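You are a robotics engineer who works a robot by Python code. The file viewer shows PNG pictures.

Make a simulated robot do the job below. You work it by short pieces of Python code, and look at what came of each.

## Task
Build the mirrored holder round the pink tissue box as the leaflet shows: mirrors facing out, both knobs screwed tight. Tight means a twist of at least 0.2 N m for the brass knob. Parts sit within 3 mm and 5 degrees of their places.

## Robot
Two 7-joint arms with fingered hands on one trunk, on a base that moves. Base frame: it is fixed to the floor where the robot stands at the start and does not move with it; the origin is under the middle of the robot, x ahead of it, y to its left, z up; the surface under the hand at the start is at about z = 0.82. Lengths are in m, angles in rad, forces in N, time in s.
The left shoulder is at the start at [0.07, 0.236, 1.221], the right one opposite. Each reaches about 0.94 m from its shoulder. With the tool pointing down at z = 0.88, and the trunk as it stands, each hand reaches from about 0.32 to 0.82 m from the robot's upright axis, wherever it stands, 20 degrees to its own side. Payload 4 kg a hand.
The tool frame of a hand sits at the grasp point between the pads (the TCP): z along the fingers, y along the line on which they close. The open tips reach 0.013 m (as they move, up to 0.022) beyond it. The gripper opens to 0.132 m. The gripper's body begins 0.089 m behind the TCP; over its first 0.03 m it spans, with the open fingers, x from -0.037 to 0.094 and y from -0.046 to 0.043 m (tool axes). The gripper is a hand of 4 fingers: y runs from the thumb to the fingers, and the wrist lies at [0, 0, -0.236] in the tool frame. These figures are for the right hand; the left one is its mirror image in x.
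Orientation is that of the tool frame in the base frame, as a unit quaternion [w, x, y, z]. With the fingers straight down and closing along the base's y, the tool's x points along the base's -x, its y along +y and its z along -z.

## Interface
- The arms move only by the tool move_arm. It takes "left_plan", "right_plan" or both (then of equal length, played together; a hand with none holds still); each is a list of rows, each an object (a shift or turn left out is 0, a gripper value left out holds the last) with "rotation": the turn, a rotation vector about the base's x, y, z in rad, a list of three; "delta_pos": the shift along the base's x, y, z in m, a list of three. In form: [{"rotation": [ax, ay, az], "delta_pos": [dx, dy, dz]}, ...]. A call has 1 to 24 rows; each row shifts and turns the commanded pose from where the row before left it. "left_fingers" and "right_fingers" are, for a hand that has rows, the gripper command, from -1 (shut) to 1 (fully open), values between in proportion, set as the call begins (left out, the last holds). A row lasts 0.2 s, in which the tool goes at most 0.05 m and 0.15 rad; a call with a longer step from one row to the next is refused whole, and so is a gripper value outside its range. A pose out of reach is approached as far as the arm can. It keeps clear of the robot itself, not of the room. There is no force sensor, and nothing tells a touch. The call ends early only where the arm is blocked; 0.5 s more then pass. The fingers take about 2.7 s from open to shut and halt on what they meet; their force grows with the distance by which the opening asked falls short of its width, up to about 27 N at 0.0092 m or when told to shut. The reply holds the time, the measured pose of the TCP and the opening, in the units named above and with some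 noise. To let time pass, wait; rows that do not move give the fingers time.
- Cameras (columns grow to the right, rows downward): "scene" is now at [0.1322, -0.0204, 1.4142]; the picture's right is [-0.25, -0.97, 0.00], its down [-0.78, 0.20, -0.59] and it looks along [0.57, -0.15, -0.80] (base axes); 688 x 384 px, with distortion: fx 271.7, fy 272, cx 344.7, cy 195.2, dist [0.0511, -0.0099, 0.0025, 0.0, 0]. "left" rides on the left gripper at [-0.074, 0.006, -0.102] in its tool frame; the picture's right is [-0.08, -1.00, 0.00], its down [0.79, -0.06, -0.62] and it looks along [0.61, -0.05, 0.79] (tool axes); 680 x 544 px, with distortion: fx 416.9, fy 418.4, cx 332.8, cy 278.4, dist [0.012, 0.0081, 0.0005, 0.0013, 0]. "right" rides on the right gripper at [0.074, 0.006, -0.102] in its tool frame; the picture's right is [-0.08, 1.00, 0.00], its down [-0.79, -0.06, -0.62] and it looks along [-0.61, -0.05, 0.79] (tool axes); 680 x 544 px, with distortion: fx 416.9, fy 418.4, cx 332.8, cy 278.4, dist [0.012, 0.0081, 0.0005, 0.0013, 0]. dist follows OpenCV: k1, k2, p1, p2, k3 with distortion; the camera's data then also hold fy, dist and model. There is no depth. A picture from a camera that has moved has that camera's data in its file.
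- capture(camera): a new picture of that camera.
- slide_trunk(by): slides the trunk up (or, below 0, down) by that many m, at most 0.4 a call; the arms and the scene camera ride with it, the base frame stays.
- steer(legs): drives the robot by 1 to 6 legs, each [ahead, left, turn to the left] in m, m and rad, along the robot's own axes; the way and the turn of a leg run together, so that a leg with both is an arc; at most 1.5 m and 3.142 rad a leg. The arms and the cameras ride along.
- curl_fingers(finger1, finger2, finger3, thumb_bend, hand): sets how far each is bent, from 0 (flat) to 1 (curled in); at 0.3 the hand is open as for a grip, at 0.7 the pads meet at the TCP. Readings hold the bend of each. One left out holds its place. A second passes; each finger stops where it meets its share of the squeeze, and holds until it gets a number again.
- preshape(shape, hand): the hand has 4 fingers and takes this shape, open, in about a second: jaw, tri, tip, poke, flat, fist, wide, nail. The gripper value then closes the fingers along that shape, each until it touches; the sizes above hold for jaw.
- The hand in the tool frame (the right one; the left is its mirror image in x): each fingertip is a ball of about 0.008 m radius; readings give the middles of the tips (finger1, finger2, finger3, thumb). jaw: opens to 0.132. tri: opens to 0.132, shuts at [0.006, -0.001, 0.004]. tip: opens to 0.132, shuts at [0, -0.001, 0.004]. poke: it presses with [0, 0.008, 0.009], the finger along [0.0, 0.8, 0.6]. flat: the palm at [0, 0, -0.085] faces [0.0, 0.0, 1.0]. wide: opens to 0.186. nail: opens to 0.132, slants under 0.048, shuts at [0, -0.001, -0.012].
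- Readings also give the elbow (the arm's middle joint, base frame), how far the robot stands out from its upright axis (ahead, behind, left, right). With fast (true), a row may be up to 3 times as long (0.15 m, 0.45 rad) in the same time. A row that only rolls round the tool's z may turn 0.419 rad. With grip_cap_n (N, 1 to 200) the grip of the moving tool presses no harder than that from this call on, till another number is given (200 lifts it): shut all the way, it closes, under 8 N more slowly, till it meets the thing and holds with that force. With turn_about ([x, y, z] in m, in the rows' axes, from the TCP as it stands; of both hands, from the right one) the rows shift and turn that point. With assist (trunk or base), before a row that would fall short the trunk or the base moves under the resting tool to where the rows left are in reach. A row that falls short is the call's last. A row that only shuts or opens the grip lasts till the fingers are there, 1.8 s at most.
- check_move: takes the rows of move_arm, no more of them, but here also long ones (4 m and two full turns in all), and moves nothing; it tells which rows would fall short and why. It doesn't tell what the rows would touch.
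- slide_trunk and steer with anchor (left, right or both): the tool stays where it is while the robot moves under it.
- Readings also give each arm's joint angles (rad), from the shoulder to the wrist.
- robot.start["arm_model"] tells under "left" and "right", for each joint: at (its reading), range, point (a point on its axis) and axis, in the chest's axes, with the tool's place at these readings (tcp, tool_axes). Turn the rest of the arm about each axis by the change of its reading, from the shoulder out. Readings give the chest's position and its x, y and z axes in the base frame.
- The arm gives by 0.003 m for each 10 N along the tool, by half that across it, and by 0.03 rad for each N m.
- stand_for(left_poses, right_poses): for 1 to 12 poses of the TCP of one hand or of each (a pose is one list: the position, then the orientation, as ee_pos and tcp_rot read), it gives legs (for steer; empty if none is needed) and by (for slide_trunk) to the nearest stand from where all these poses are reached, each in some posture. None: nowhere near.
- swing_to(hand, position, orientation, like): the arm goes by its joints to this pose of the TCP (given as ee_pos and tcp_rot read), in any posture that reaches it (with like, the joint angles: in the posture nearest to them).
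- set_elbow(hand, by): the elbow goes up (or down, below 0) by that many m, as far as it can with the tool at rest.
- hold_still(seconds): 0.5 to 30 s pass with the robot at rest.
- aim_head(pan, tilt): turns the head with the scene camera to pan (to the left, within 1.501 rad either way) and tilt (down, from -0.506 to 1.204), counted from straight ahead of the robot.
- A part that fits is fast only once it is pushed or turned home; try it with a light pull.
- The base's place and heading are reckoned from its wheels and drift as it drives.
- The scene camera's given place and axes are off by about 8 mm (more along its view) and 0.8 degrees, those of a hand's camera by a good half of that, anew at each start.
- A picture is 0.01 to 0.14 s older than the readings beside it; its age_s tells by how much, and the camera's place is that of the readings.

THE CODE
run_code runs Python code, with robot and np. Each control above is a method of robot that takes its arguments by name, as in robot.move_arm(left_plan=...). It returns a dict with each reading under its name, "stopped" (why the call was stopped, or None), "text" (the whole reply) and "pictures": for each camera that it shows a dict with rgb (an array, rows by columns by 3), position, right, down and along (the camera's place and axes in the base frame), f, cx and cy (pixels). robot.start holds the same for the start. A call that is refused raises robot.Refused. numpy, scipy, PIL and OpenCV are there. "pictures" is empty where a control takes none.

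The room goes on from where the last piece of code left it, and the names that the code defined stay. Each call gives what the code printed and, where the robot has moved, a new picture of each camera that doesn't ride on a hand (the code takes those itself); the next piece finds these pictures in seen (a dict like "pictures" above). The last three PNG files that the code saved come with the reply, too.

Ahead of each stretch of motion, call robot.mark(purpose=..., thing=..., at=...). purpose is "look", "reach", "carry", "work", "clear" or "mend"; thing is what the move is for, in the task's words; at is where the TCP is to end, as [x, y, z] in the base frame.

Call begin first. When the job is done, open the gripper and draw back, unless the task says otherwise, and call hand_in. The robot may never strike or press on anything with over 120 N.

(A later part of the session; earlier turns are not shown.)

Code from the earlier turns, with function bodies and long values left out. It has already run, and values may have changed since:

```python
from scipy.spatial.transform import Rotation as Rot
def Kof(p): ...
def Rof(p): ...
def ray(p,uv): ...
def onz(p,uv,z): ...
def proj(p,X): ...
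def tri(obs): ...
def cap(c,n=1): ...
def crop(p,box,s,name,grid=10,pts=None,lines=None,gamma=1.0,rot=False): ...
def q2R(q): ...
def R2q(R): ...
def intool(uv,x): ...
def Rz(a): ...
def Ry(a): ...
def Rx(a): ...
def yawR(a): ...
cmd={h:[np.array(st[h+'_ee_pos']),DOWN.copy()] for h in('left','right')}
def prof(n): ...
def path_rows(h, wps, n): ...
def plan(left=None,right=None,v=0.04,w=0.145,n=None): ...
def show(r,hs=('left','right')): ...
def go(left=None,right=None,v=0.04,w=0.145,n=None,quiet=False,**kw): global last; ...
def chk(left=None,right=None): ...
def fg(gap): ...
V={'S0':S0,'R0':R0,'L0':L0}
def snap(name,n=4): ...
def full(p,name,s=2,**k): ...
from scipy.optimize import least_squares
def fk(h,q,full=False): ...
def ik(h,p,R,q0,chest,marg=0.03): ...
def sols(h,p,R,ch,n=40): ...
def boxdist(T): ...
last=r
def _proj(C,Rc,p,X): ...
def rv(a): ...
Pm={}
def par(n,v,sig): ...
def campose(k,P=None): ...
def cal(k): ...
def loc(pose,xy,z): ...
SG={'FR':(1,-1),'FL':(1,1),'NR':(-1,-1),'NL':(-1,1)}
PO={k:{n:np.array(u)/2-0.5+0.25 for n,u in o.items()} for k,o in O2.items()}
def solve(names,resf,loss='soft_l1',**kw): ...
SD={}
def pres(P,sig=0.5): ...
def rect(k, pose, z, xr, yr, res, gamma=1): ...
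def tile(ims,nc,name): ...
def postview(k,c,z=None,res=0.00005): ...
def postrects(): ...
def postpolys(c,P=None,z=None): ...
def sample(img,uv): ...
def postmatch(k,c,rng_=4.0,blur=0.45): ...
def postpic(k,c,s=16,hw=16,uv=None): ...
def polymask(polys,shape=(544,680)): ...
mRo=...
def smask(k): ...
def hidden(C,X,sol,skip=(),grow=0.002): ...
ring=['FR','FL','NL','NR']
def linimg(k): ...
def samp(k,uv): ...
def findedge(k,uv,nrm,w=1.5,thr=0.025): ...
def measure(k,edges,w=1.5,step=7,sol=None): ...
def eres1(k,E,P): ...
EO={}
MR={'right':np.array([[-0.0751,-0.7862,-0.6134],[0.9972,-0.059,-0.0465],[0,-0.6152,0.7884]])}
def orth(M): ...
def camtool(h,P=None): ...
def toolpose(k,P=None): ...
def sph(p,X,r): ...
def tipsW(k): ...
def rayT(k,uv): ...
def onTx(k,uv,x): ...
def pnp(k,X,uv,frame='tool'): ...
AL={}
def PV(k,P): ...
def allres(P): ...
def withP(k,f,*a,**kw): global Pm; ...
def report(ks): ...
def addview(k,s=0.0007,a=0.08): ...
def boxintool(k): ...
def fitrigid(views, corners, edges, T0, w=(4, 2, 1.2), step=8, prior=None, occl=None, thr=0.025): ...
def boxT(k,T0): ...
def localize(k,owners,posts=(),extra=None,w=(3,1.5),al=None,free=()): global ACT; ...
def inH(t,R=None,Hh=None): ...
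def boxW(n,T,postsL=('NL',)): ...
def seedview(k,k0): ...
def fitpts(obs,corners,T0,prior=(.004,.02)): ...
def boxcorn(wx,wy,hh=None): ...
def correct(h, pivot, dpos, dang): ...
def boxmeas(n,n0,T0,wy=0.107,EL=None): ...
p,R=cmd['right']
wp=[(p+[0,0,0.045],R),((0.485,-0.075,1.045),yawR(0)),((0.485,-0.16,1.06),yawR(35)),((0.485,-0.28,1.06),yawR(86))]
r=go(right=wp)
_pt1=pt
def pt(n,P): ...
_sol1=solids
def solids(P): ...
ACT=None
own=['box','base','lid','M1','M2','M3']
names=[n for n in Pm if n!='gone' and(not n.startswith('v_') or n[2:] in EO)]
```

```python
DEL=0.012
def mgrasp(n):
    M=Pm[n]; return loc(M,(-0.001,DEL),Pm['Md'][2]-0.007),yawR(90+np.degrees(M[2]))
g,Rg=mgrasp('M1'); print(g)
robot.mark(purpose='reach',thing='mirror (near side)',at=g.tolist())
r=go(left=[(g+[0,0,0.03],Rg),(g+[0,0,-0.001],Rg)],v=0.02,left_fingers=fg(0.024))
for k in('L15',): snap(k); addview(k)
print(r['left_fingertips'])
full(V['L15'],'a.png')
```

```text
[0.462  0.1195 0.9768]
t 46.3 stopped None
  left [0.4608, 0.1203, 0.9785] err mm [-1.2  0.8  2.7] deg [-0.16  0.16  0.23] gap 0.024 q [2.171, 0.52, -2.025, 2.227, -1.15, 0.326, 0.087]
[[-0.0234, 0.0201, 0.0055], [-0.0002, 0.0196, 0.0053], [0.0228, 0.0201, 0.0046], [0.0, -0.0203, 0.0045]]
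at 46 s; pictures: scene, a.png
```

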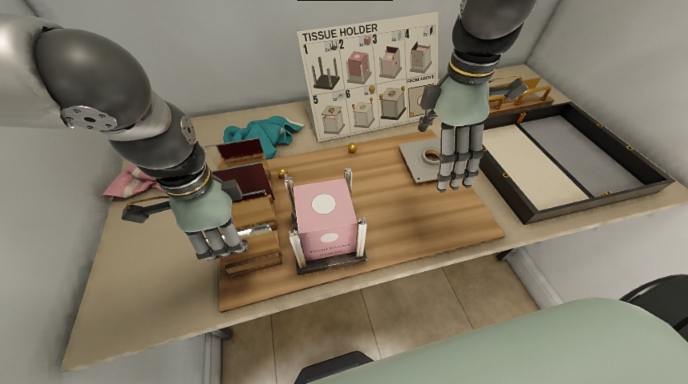

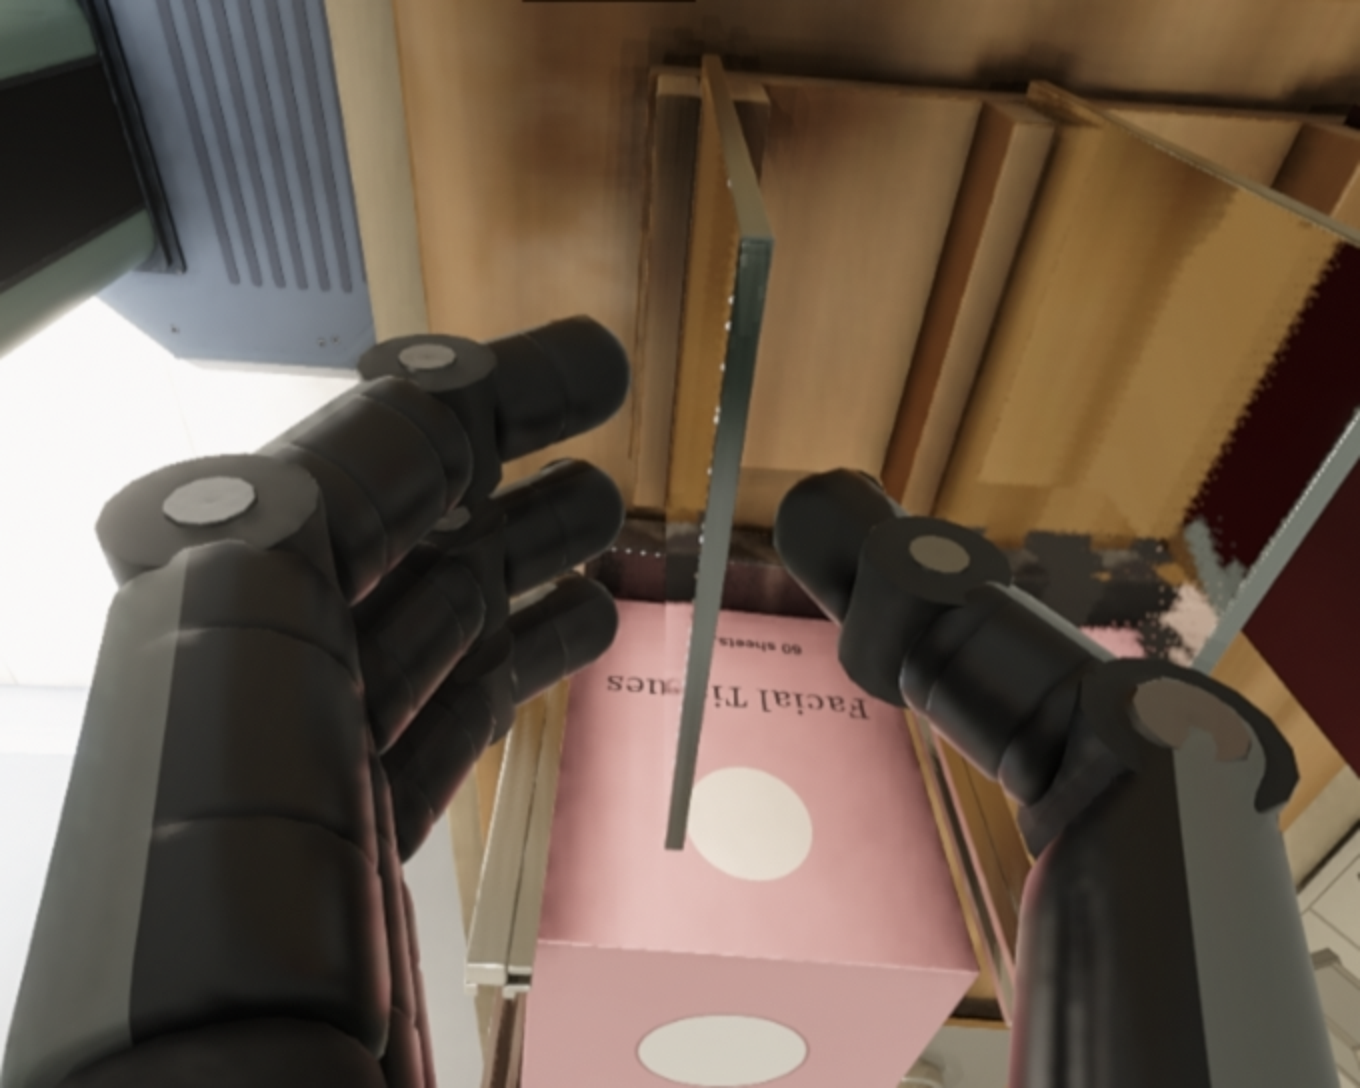

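```python
def mcorn(w=0.1187,t=0.004,h=0.138):
    o={'t'+c:(sx*t/2,sy*w/2,0) for c,(sx,sy) in SG.items()}; o.update({'b'+c:(sx*t/2,sy*w/2,-h) for c,(sx,sy) in SG.items()}); return o
RM0=yawR(90).T   # mirror axes in the tool frame
def mfitpts(k,obs,T0=None,h=None):
    c,r_=camtool('left'); T0=T0 or (np.array([DEL,-0.001,-0.006]),RM0)
    def res(x):
        MC=mcorn(t=0.004+x[6],h=0.138+x[7]); t,R=T0[0]+x[:3],rv(x[3:6])@T0[1]
        return np.r_[((_proj(c,r_,V[k],[t+R@np.array(MC[n]) for n in obs])-(np.array(list(obs.values()))/2-0.25))/0.5).ravel(),x[:3]/0.005,x[3:6]/[0.05,0.004,0.05],x[6]/0.001,x[7]/0.01]
    s=least_squares(res,np.zeros(8),x_scale=0.001); x=s.x; t,R=T0[0]+x[:3],rv(x[3:6])@T0[1]
    print('top centre in tool',np.round(t*1000,1),'rot deg',np.round(np.degrees(Rot.from_matrix(R@RM0.T).as_rotvec()),2),'thick',4+x[6]*1000,'height',138+x[7]*1000,np.round(s.fun[:2*len(obs)]*.5,1)); return t,R
T=mfitpts('L15',{'tNL':(740,237),'tFL':(774,238),'tNR':(665,849),'tFR':(684,850),'bNL':(702,55),'bFL':(720,56)})
crop(V['L15'],(320,15,410,135),10,'a.png',gamma=0.7)
for k,uv in(('L0',(380.5,38.5)),('L2',(327,73)),('L1',(382,21))): print(k,uv)
print(tri([(cal('L0'),(380.3,38.5)),(cal('L2'),(328,73)),(cal('L1'),(382,21)),(cal('L15'),(518,41))]))
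```

```text
top centre in tool [12.2 -1.9 -7. ] rot deg [ 0.21 -0.04 -0.07] thick 3.8581524613538463 height 135.26089036120487 [-0.1 -0.4  0.1  0.4 -0.1  0.   0.1 -0.   0.5 -0.1 -0.5  0.1]
L0 (380.5, 38.5)
L2 (327, 73)
L1 (382, 21)
(array([0.5438, 0.1664, 0.8462]), [array([-0.1,  0.1]), array([ 0.2, -0.1]), array([-0.1,  0.2]), array([ 0.1, -0. ])])
at 46 s; pictures: a.png
```

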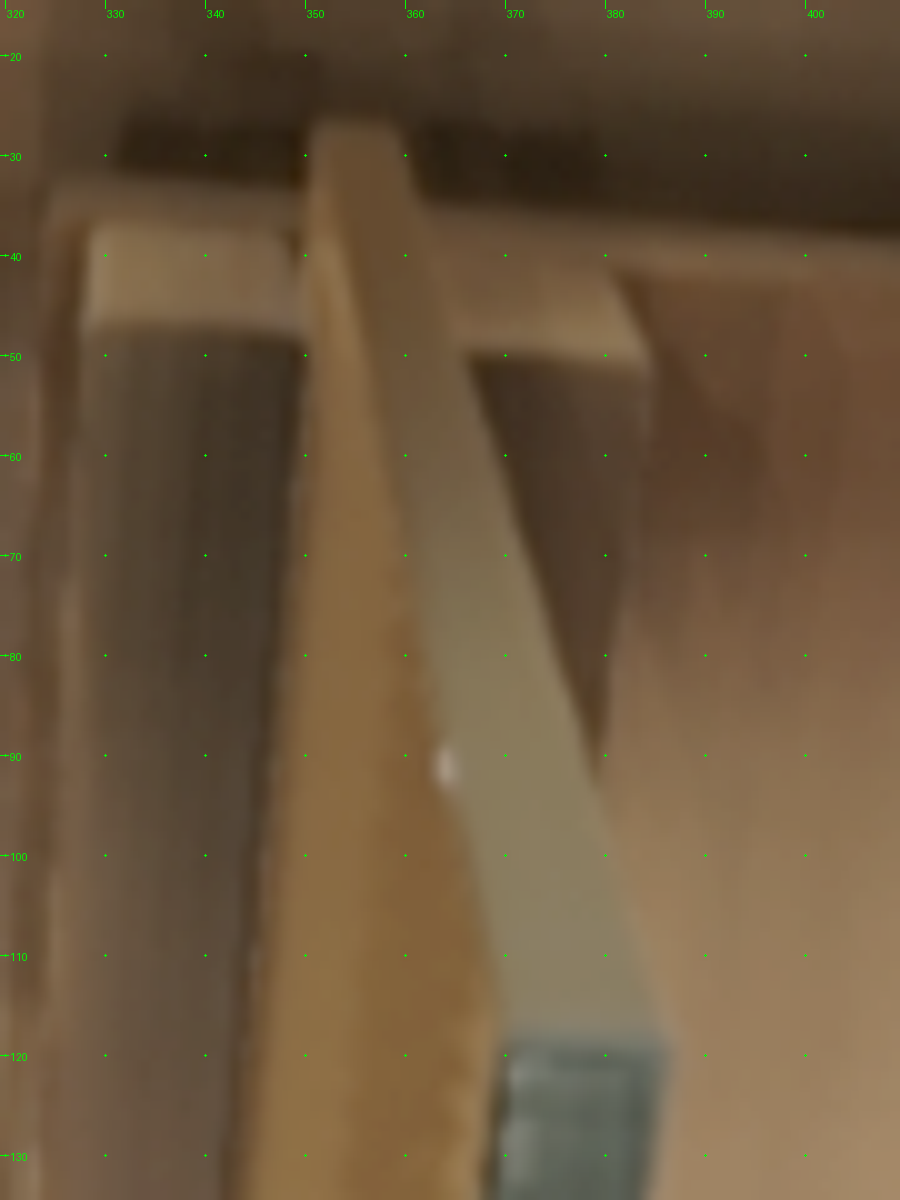

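```python
r=go(left=tuple(cmd['left']),n=1,left_fingers=-1,grip_cap_n=20); print(r['left_fingertips'])
r=go(left=tuple(cmd['left']),n=3,quiet=True); print(r['left_finger_gap'],r['left_fingertips'])
snap('L16',2)
robot.mark(purpose='carry',thing='mirror (near side)',at=[0.423,-0.042,0.99])
p,R=cmd['left']
r=go(left=(p+[0,0,0.03],R),v=0.012); print(r['left_fingertips'])
snap('L17'); addview('L17')
tile([full(V[k],'tmp.jpg',1) for k in('L16','L17')],2,'a.png'); crop(V['L17'],(300,0,440,440),3,'b.png',gamma=0.7,grid=20)
```

```text
t 48.2 stopped None
  left [0.461, 0.1201, 0.9782] err mm [-1.   0.6  2.4] deg [-0.16  0.16  0.23] gap 0.0011 q [2.169, 0.518, -2.025, 2.227, -1.15, 0.326, 0.087]
[[-0.0224, 0.0069, 0.0047], [0.0004, 0.0093, 0.0057], [0.0236, 0.009, 0.0054], [-0.0003, -0.0078, 0.0032]]
0.0011 [[-0.0224, 0.0069, 0.0047], [0.0004, 0.0093, 0.0057], [0.0236, 0.009, 0.0054], [-0.0003, -0.0078, 0.0032]]
t 50.0 stopped None
  left [0.4606, 0.1202, 1.0079] err mm [-1.4  0.7  2.1] deg [-0.16  0.16  0.23] gap 0.001 q [2.224, 0.532, -1.983, 2.222, -1.185, 0.405, 0.08]
[[-0.0224, 0.0069, 0.0047], [0.0004, 0.0093, 0.0057], [0.0236, 0.009, 0.0054], [-0.0003, -0.0078, 0.0032]]
at 50 s; pictures: scene, a.png, b.png
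```

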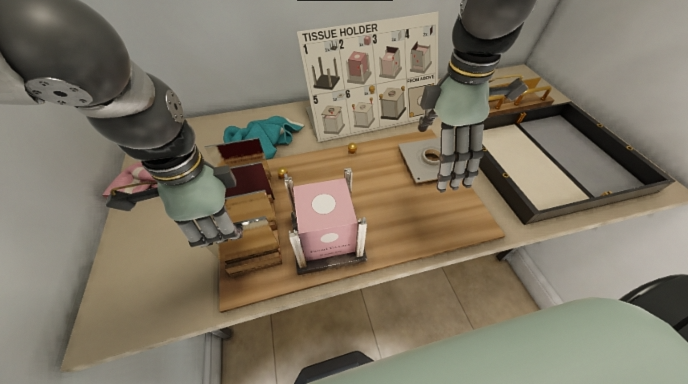

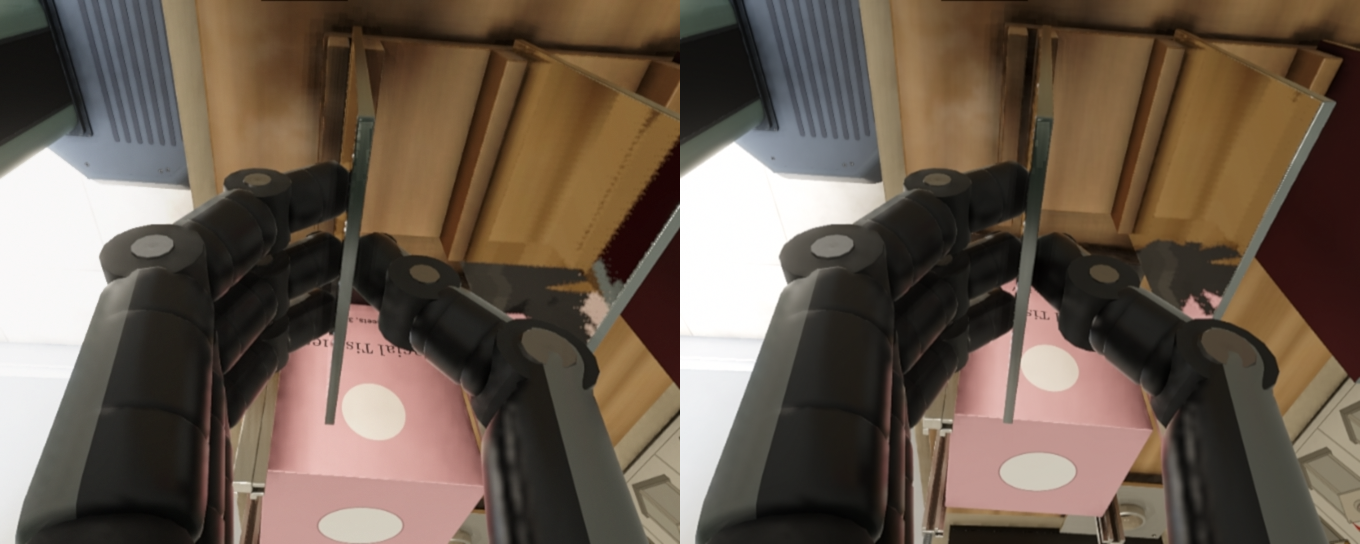

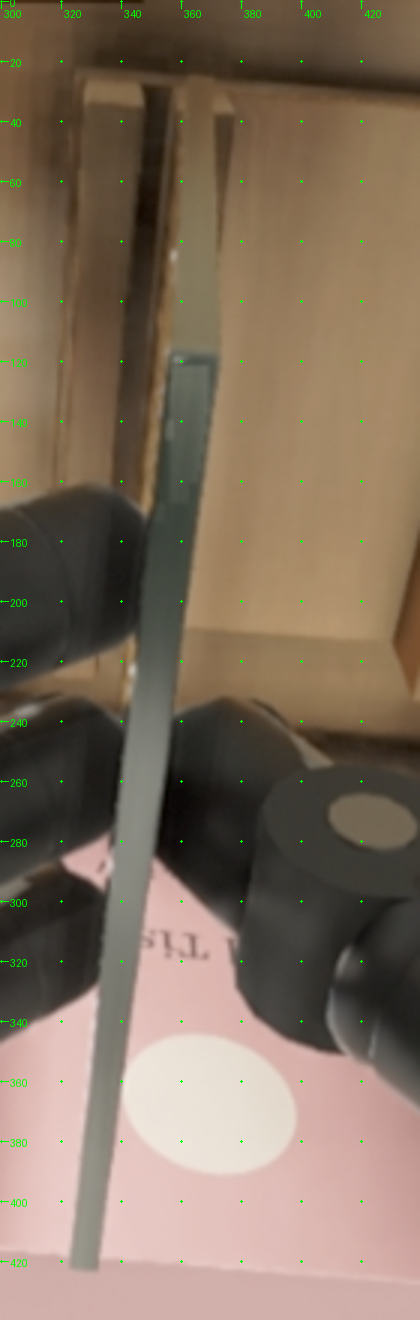

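```python
MC=mcorn(0.1187,0.004,0.1378)
ME=[('tNL','tNR'),('tFL','tFR'),('tNL','tFL'),('tNR','tFR'),('tNL','bNL'),('tFL','bFL'),('bNL','bFL')]
def mtool(k,obs=None,T0=None,w=(2,1.2),pic='a.png'):
    c,r_=camtool('left'); T0=T0 or (np.array([DEL,0,-0.007]),RM0)
    if obs:
        def res(x):
            t,R=T0[0]+x[:3],rv(x[3:6])@T0[1]
            return np.r_[((_proj(c,r_,V[k],[t+R@np.array(MC[n]) for n in obs])-np.array(list(obs.values())))/0.5).ravel(),x[:3]/0.005,x[3:6]/[0.08,0.02,0.05]]
        x=least_squares(res,np.zeros(6),x_scale=0.001).x; T0=(T0[0]+x[:3],rv(x[3:6])@T0[1])
    mk=V[k].pop('mask',None)
    t,R,sd,inf=fitrigid([(k,c,r_)],MC,ME,T0,w=w,step=5,thr=0.006,prior=np.array([.002]*3+[.03,.01,.03]))
    if mk is not None: V[k]['mask']=mk
    print(k,'mirror top in tool',np.round(t*1000,2),'rot',np.round(np.degrees(Rot.from_matrix(R@RM0.T).as_rotvec()),2),'bottom',np.round((t+R@[0,0,-0.1378])*1000,2),[(i[1]+i[2],i[3],i[4]) for i in inf])
    if pic:
        L=[_proj(c,r_,V[k],[t+R@MC[a],t+R@MC[b]]) for a,b in ME]; u=int(L[4][0][0]); u2=int(L[3][0][0]); v2=int(L[3][0][1])
        tile([crop(V[k],(u-35,5,u+45,140),8,'tmp.jpg',gamma=0.7,lines=L),crop(V[k],(u2-30,v2-110,u2+50,v2+25),8,'tmp.jpg',gamma=0.7,lines=L)],2,pic)
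    return t,R
TM=mtool('L17',{'tNL':(356.5,117),'tFL':(372.8,117.5),'tNR':(322.7,423),'tFR':(332.3,423.5),'bNL':(361.5,25),'bFL':(370.5,25.3)})
```

```text
L17 mirror top in tool [11.95  1.59 -7.11] rot [ 3.68 -0.47  0.3 ] bottom [ 10.83  -7.25 130.41] [('tNLtNR', 59, 0.28), ('tFLtFR', 60, -0.21), ('tNLtFL', 3, -0.03), ('tNRtFR', 2, -0.01), ('tNLbNL', 7, 1.01), ('tFLbFL', 17, 0.05), ('bNLbFL', 1, 0.02)]
at 50 s; pictures: a.png
```

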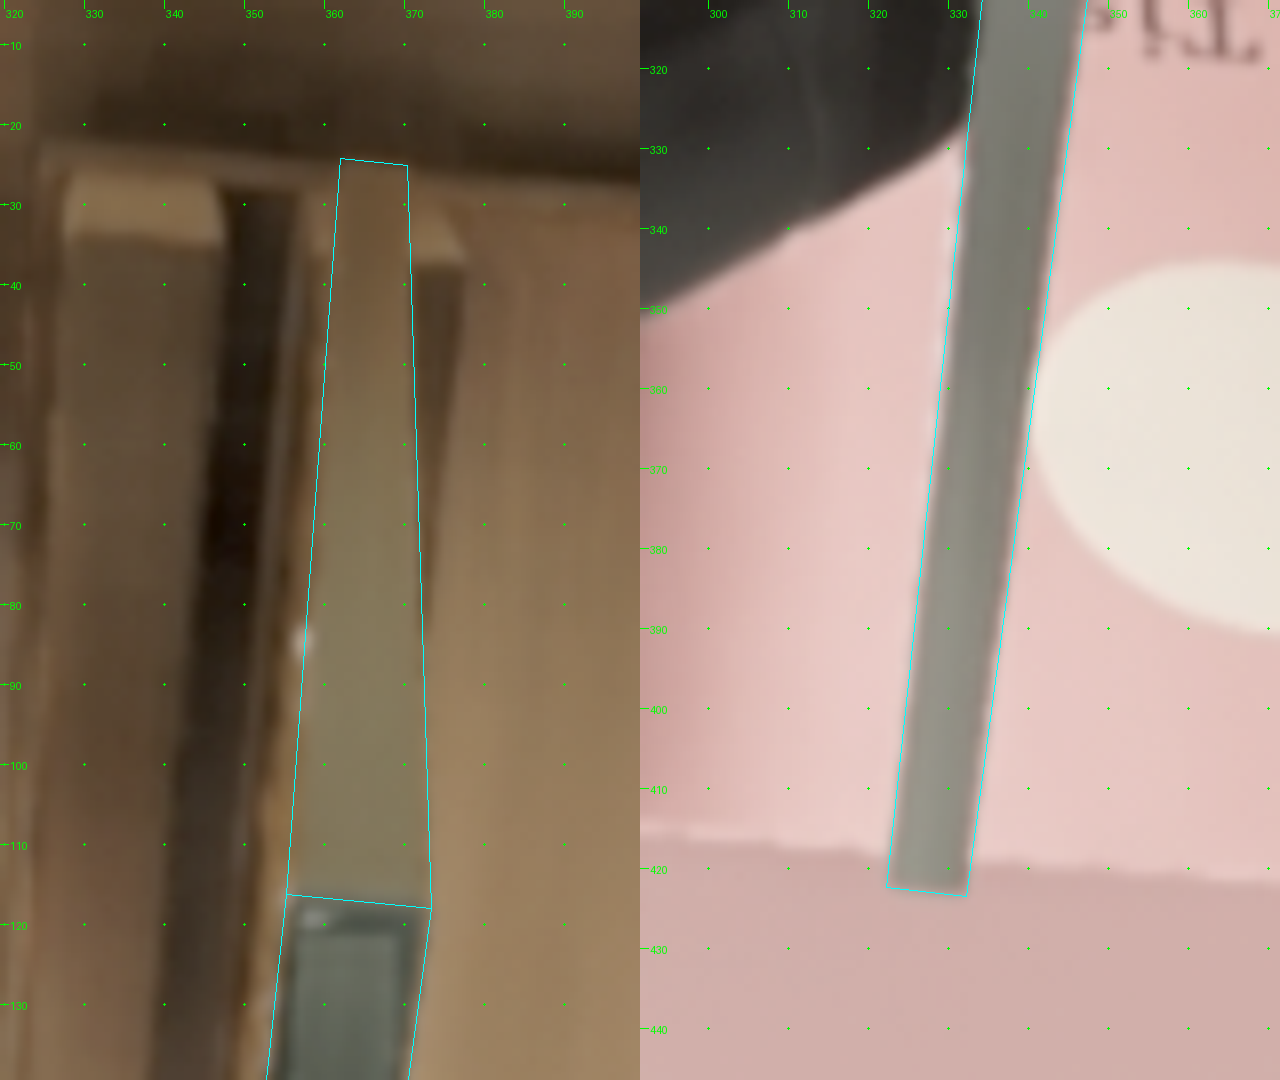

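```python
MH=0.1378
def slotpose(ang,hb,flip=False):
    # mirror face outward on the side at angle 'ang' (0 = near side); hb = its lower edge over the post tops
    Hh=Pm['hold']; Rs=rv([0,0,Hh[2]])@Rz(ang); gc=Pm['holdd'][2]-0.0054
    t=np.r_[Hh[:2],Pm['zb'][0]+Pm['holdd'][3]+hb+MH]+Rs@[-gc,0,0]
    return t,(Rs@Rz(180) if flip else Rs)
def tool4(Tw,TM): R=Tw[1]@TM[1].T; return Tw[0]-R@TM[0],R
pt_,Rt_=tool4(slotpose(0,0.015),TM); print(pt_)
p,R=cmd['left']
def slerp(A,B,s): return Rot.from_rotvec(s*Rot.from_matrix(B@A.T).as_rotvec()).as_matrix()@A
wp=[((0.45,0.118,1.09),slerp(R,Rt_,0.4)),((0.436,0.108,1.135),slerp(R,Rt_,0.7)),((0.428,0.07,pt_[2]+0.006),slerp(R,Rt_,0.9)),(pt_+[0,0.03,0.005],Rt_),(pt_,Rt_)]
chk(left=wp)
robot.mark(purpose='carry',thing='mirror (near side)',at=tool4(slotpose(0,-0.134),TM)[0].tolist())
r=go(left=wp,v=0.03)
for k in('L18','R18','S18'): snap(k); addview(k)
full(V['L18'],'b.png'); crop(V['R18'],(380,330,520,544),6,'c.png')
TM=mtool('L18',T0=TM,w=(3,1.5,1.2))
```

```text
[ 0.4233 -0.0421  1.1375]
every row is in reach
left fingertips at the last pose, as now bent (base frame): [[0.416, -0.018, 1.135], [0.414, -0.041, 1.135], [0.412, -0.064, 1.135], [0.431, -0.042, 1.136]]
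t 53.2 stopped None
  left [0.4219, -0.0415, 1.1387] err mm [-1.4  0.6  1.2] deg [0.03 0.04 0.22] gap 0.001 q [2.429, 0.136, -1.763, 1.885, -1.173, 0.843, 0.208]
L18 mirror top in tool [12.17  1.55 -7.19] rot [ 4.52 -0.49  0.12] bottom [ 11.01  -9.31 130.18] [('tNLtNR', 60, 0.25), ('tFLtFR', 58, -0.24), ('tNLtFL', 3, 0.05), ('tNRtFR', 2, -0.02), ('tNLbNL', 17, -0.24), ('tFLbFL', 18, 0.16), ('bNLbFL', 1, 0.05)]
at 53 s; pictures: scene, b.png, c.png, a.png
```

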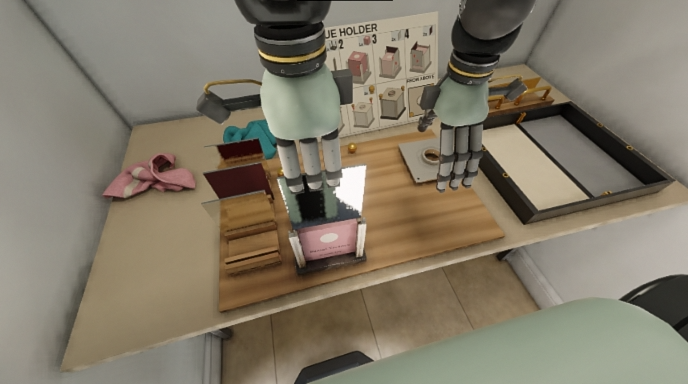

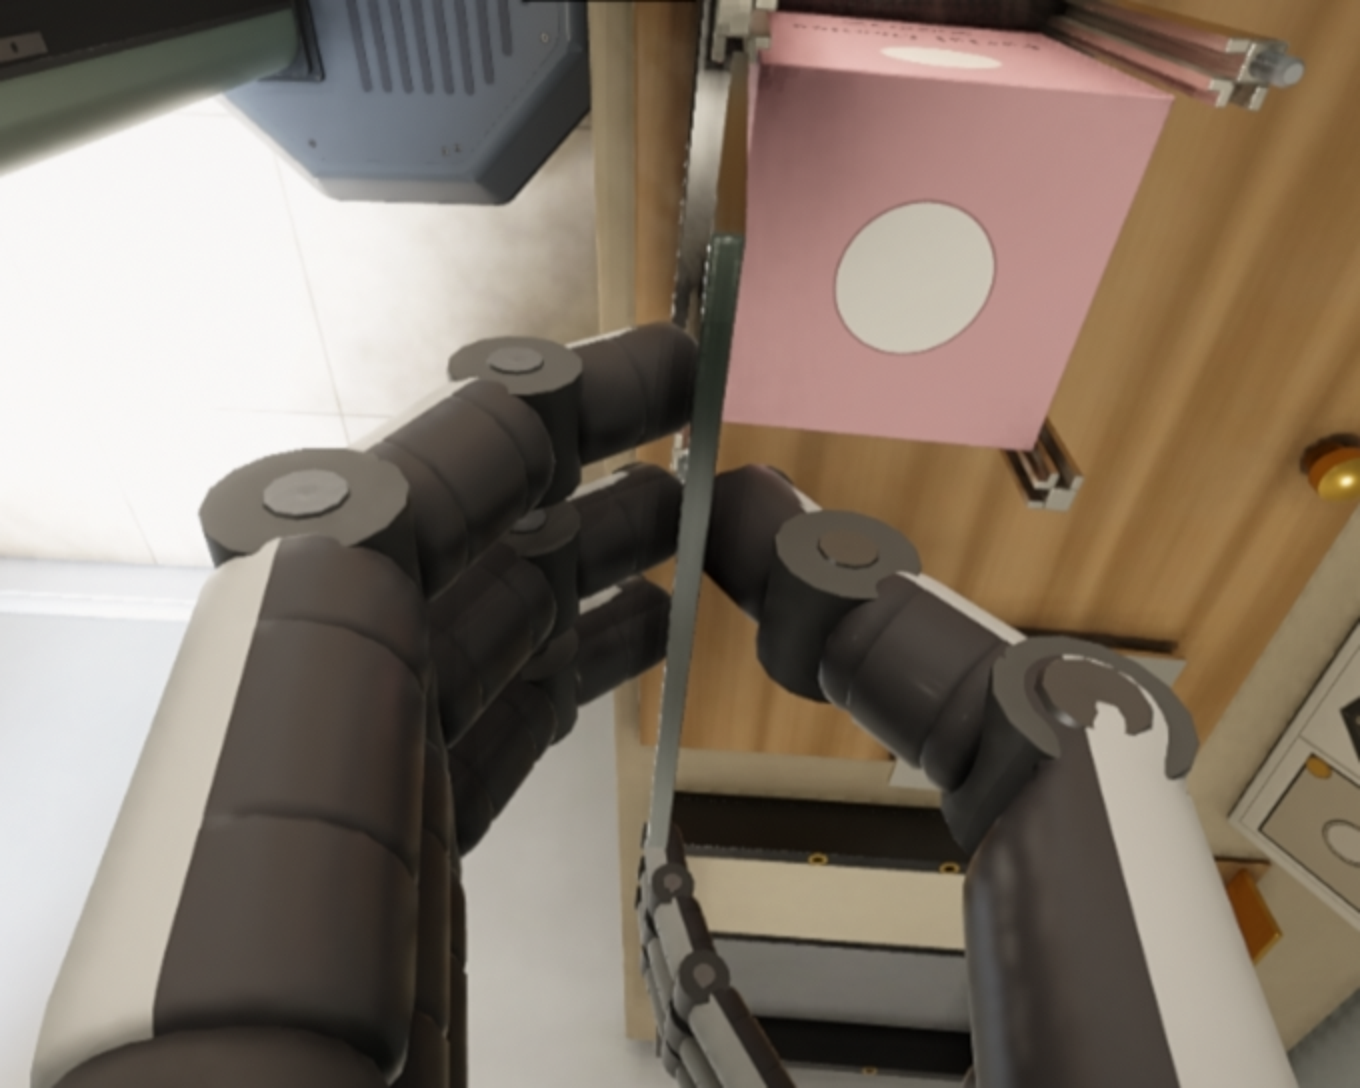

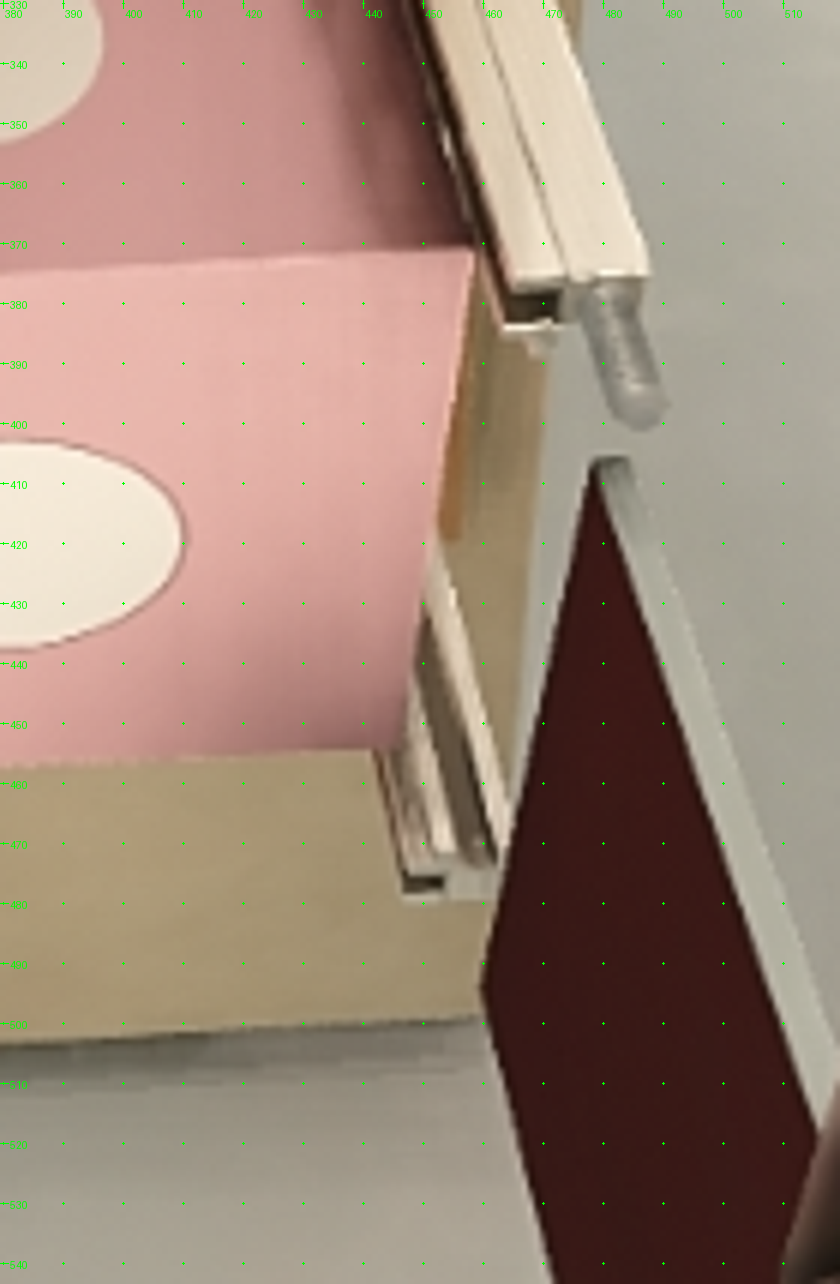

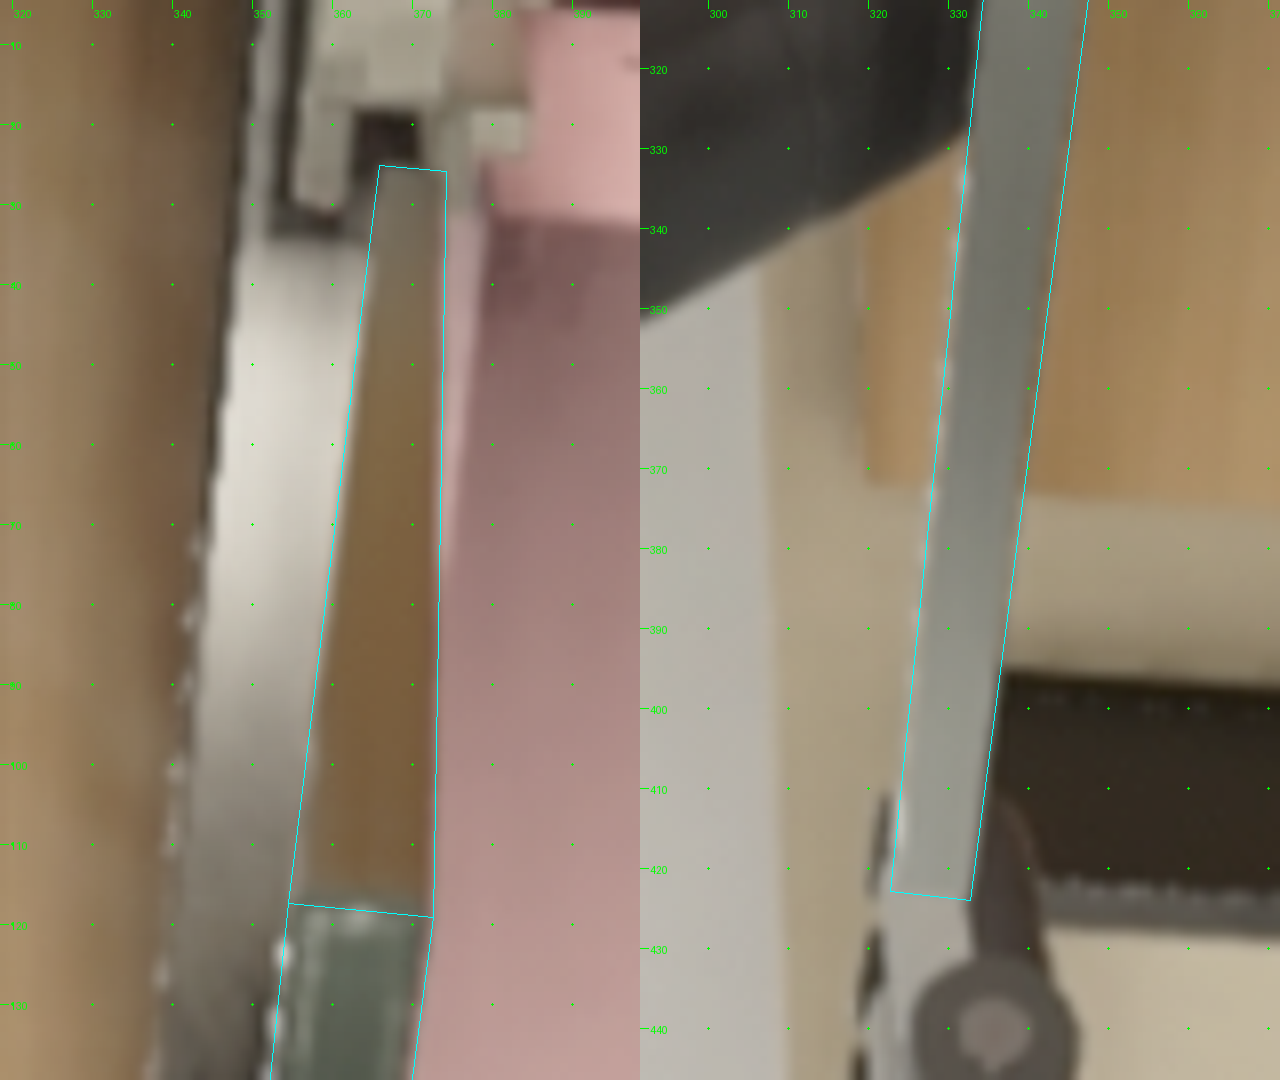

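```python
def fingermask(k):
    # dark hand pixels joined to the lower picture edge, from a fixed outline of the shut hand
    return polymask([[(25,1088),(200,560),(195,490),(330,440),(445,370),(450,340),(660,315),(705,350),(690,640),(580,720),(470,860),(475,1088)],[(965,1088),(960,860),(820,700),(750,660),(700,560),(715,470),(780,460),(920,550),(1030,630),(1200,720),(1310,1088)]])
mLs=fingermask(0)
A3={'box':'box3','boxd':'boxd3'}
def solM(T,g=0.003): return {'hm':(T[0],T[1],np.array([-0.002-g,-0.06-g,-MH-g]),np.array([0.002+g,0.06+g,g]))}
def predM(kL,TM): t,R=toolpose(kL); return t+R@TM[0],R@TM[1]
def inS(T,ang,flip=False):
    t0,Rs=slotpose(ang,0); R=T[1]@Rz(180) if flip else T[1]
    f=lambda y,z:np.round(Rs.T@(T[0]+R@[0,y,z]-(t0+Rs@[0,y,-MH]))*1000,2)
    a=np.degrees(Rot.from_matrix(Rs.T@R).as_rotvec())
    print('  lower +y corner',f(.059,-MH),' lower -y corner',f(-.059,-MH),' top',f(0,0),' deg',np.round(a,2),' (x: inward)')
    return (f(.059,-MH)+f(-.059,-MH))/2,a
V['L18']['mask']=mLs; V['R18']['mask']=mRo; V['S18']['mask']=smask('S18')
Tw=predM('L18',TM); inS(Tw,0)
seedview('R18','R14'); seedview('S18','S14')
localize('L18',['box'],('NL','FL','FR'),solM(Tw),w=(4,2,1.3),al=A3)
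localize('R18',['box','base','lid'],('FR','NR','FL'),solM(Tw),w=(3,1.3),al=A3)
localize('S18',['base','lid'],(),solM(Tw),w=(2,1.3),al=A3)
Tw=predM('L18',TM); inS(Tw,0)
def drawM(k,T,box,s,posts=ring,gamma=0.8,edges=None):
    p=cal(k); L=[proj(p,np.array([T[0]+T[1]@MC[a],T[0]+T[1]@MC[b]])) for a,b in edges or [('b'+ring[i],'b'+ring[(i+1)%4]) for i in range(4)]+[('b'+c,'t'+c) for c in ring]]
    for c in posts: L+=[proj(p,q) for q in postpolys(c)]
    return crop(p,box,s,'tmp.jpg',gamma=gamma,lines=L)
tile([drawM('L18',Tw,(340,0,400,50),14),drawM('R18',Tw,(450,365,510,425),14),drawM('L18',Tw,(595,10,660,60),13),drawM('L18',Tw,(495,215,560,265),13)],2,'a.png')
tile([drawM('R18',Tw,(435,455,495,515),14),drawM('S18',Tw,(280,160,380,250),10)],2,'b.png')
```

```text
lower +y corner [ 0.52 -0.34 16.44]  lower -y corner [ 1.35 -0.34 16.42]  top [ -0.88  -0.39 154.22]  deg [ 0.02 -0.75  0.41]  (x: inward)
L18 v [ 0.1  0.9 -0.   0.5 -0.5 -0.4] edges 3 rms 0.32 [] {'pc.NL': [1.0, -1.8], 'pc.FL': [0.4, -0.1], 'pc.FR': [-0.1, -0.4]}
R18 v [ 0.3  0.3 -0.3  0.5  0.7  0.5] edges 9 rms 0.29 [] {'pc.FR': [-0.8, -0.5]}
S18 v [ 0.   0.2  0.2  0.3 -0.2 -0.4] edges 5 rms 0.29 [('lid.NL', 'lid.NR', -0.6)] {}
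  lower +y corner [ 1.09 -0.05 16.46]  lower -y corner [ 1.88 -0.05 16.42]  top [ -0.31  -0.11 154.23]  deg [ 0.02 -0.75  0.38]  (x: inward)
at 53 s; pictures: a.png, b.png
```

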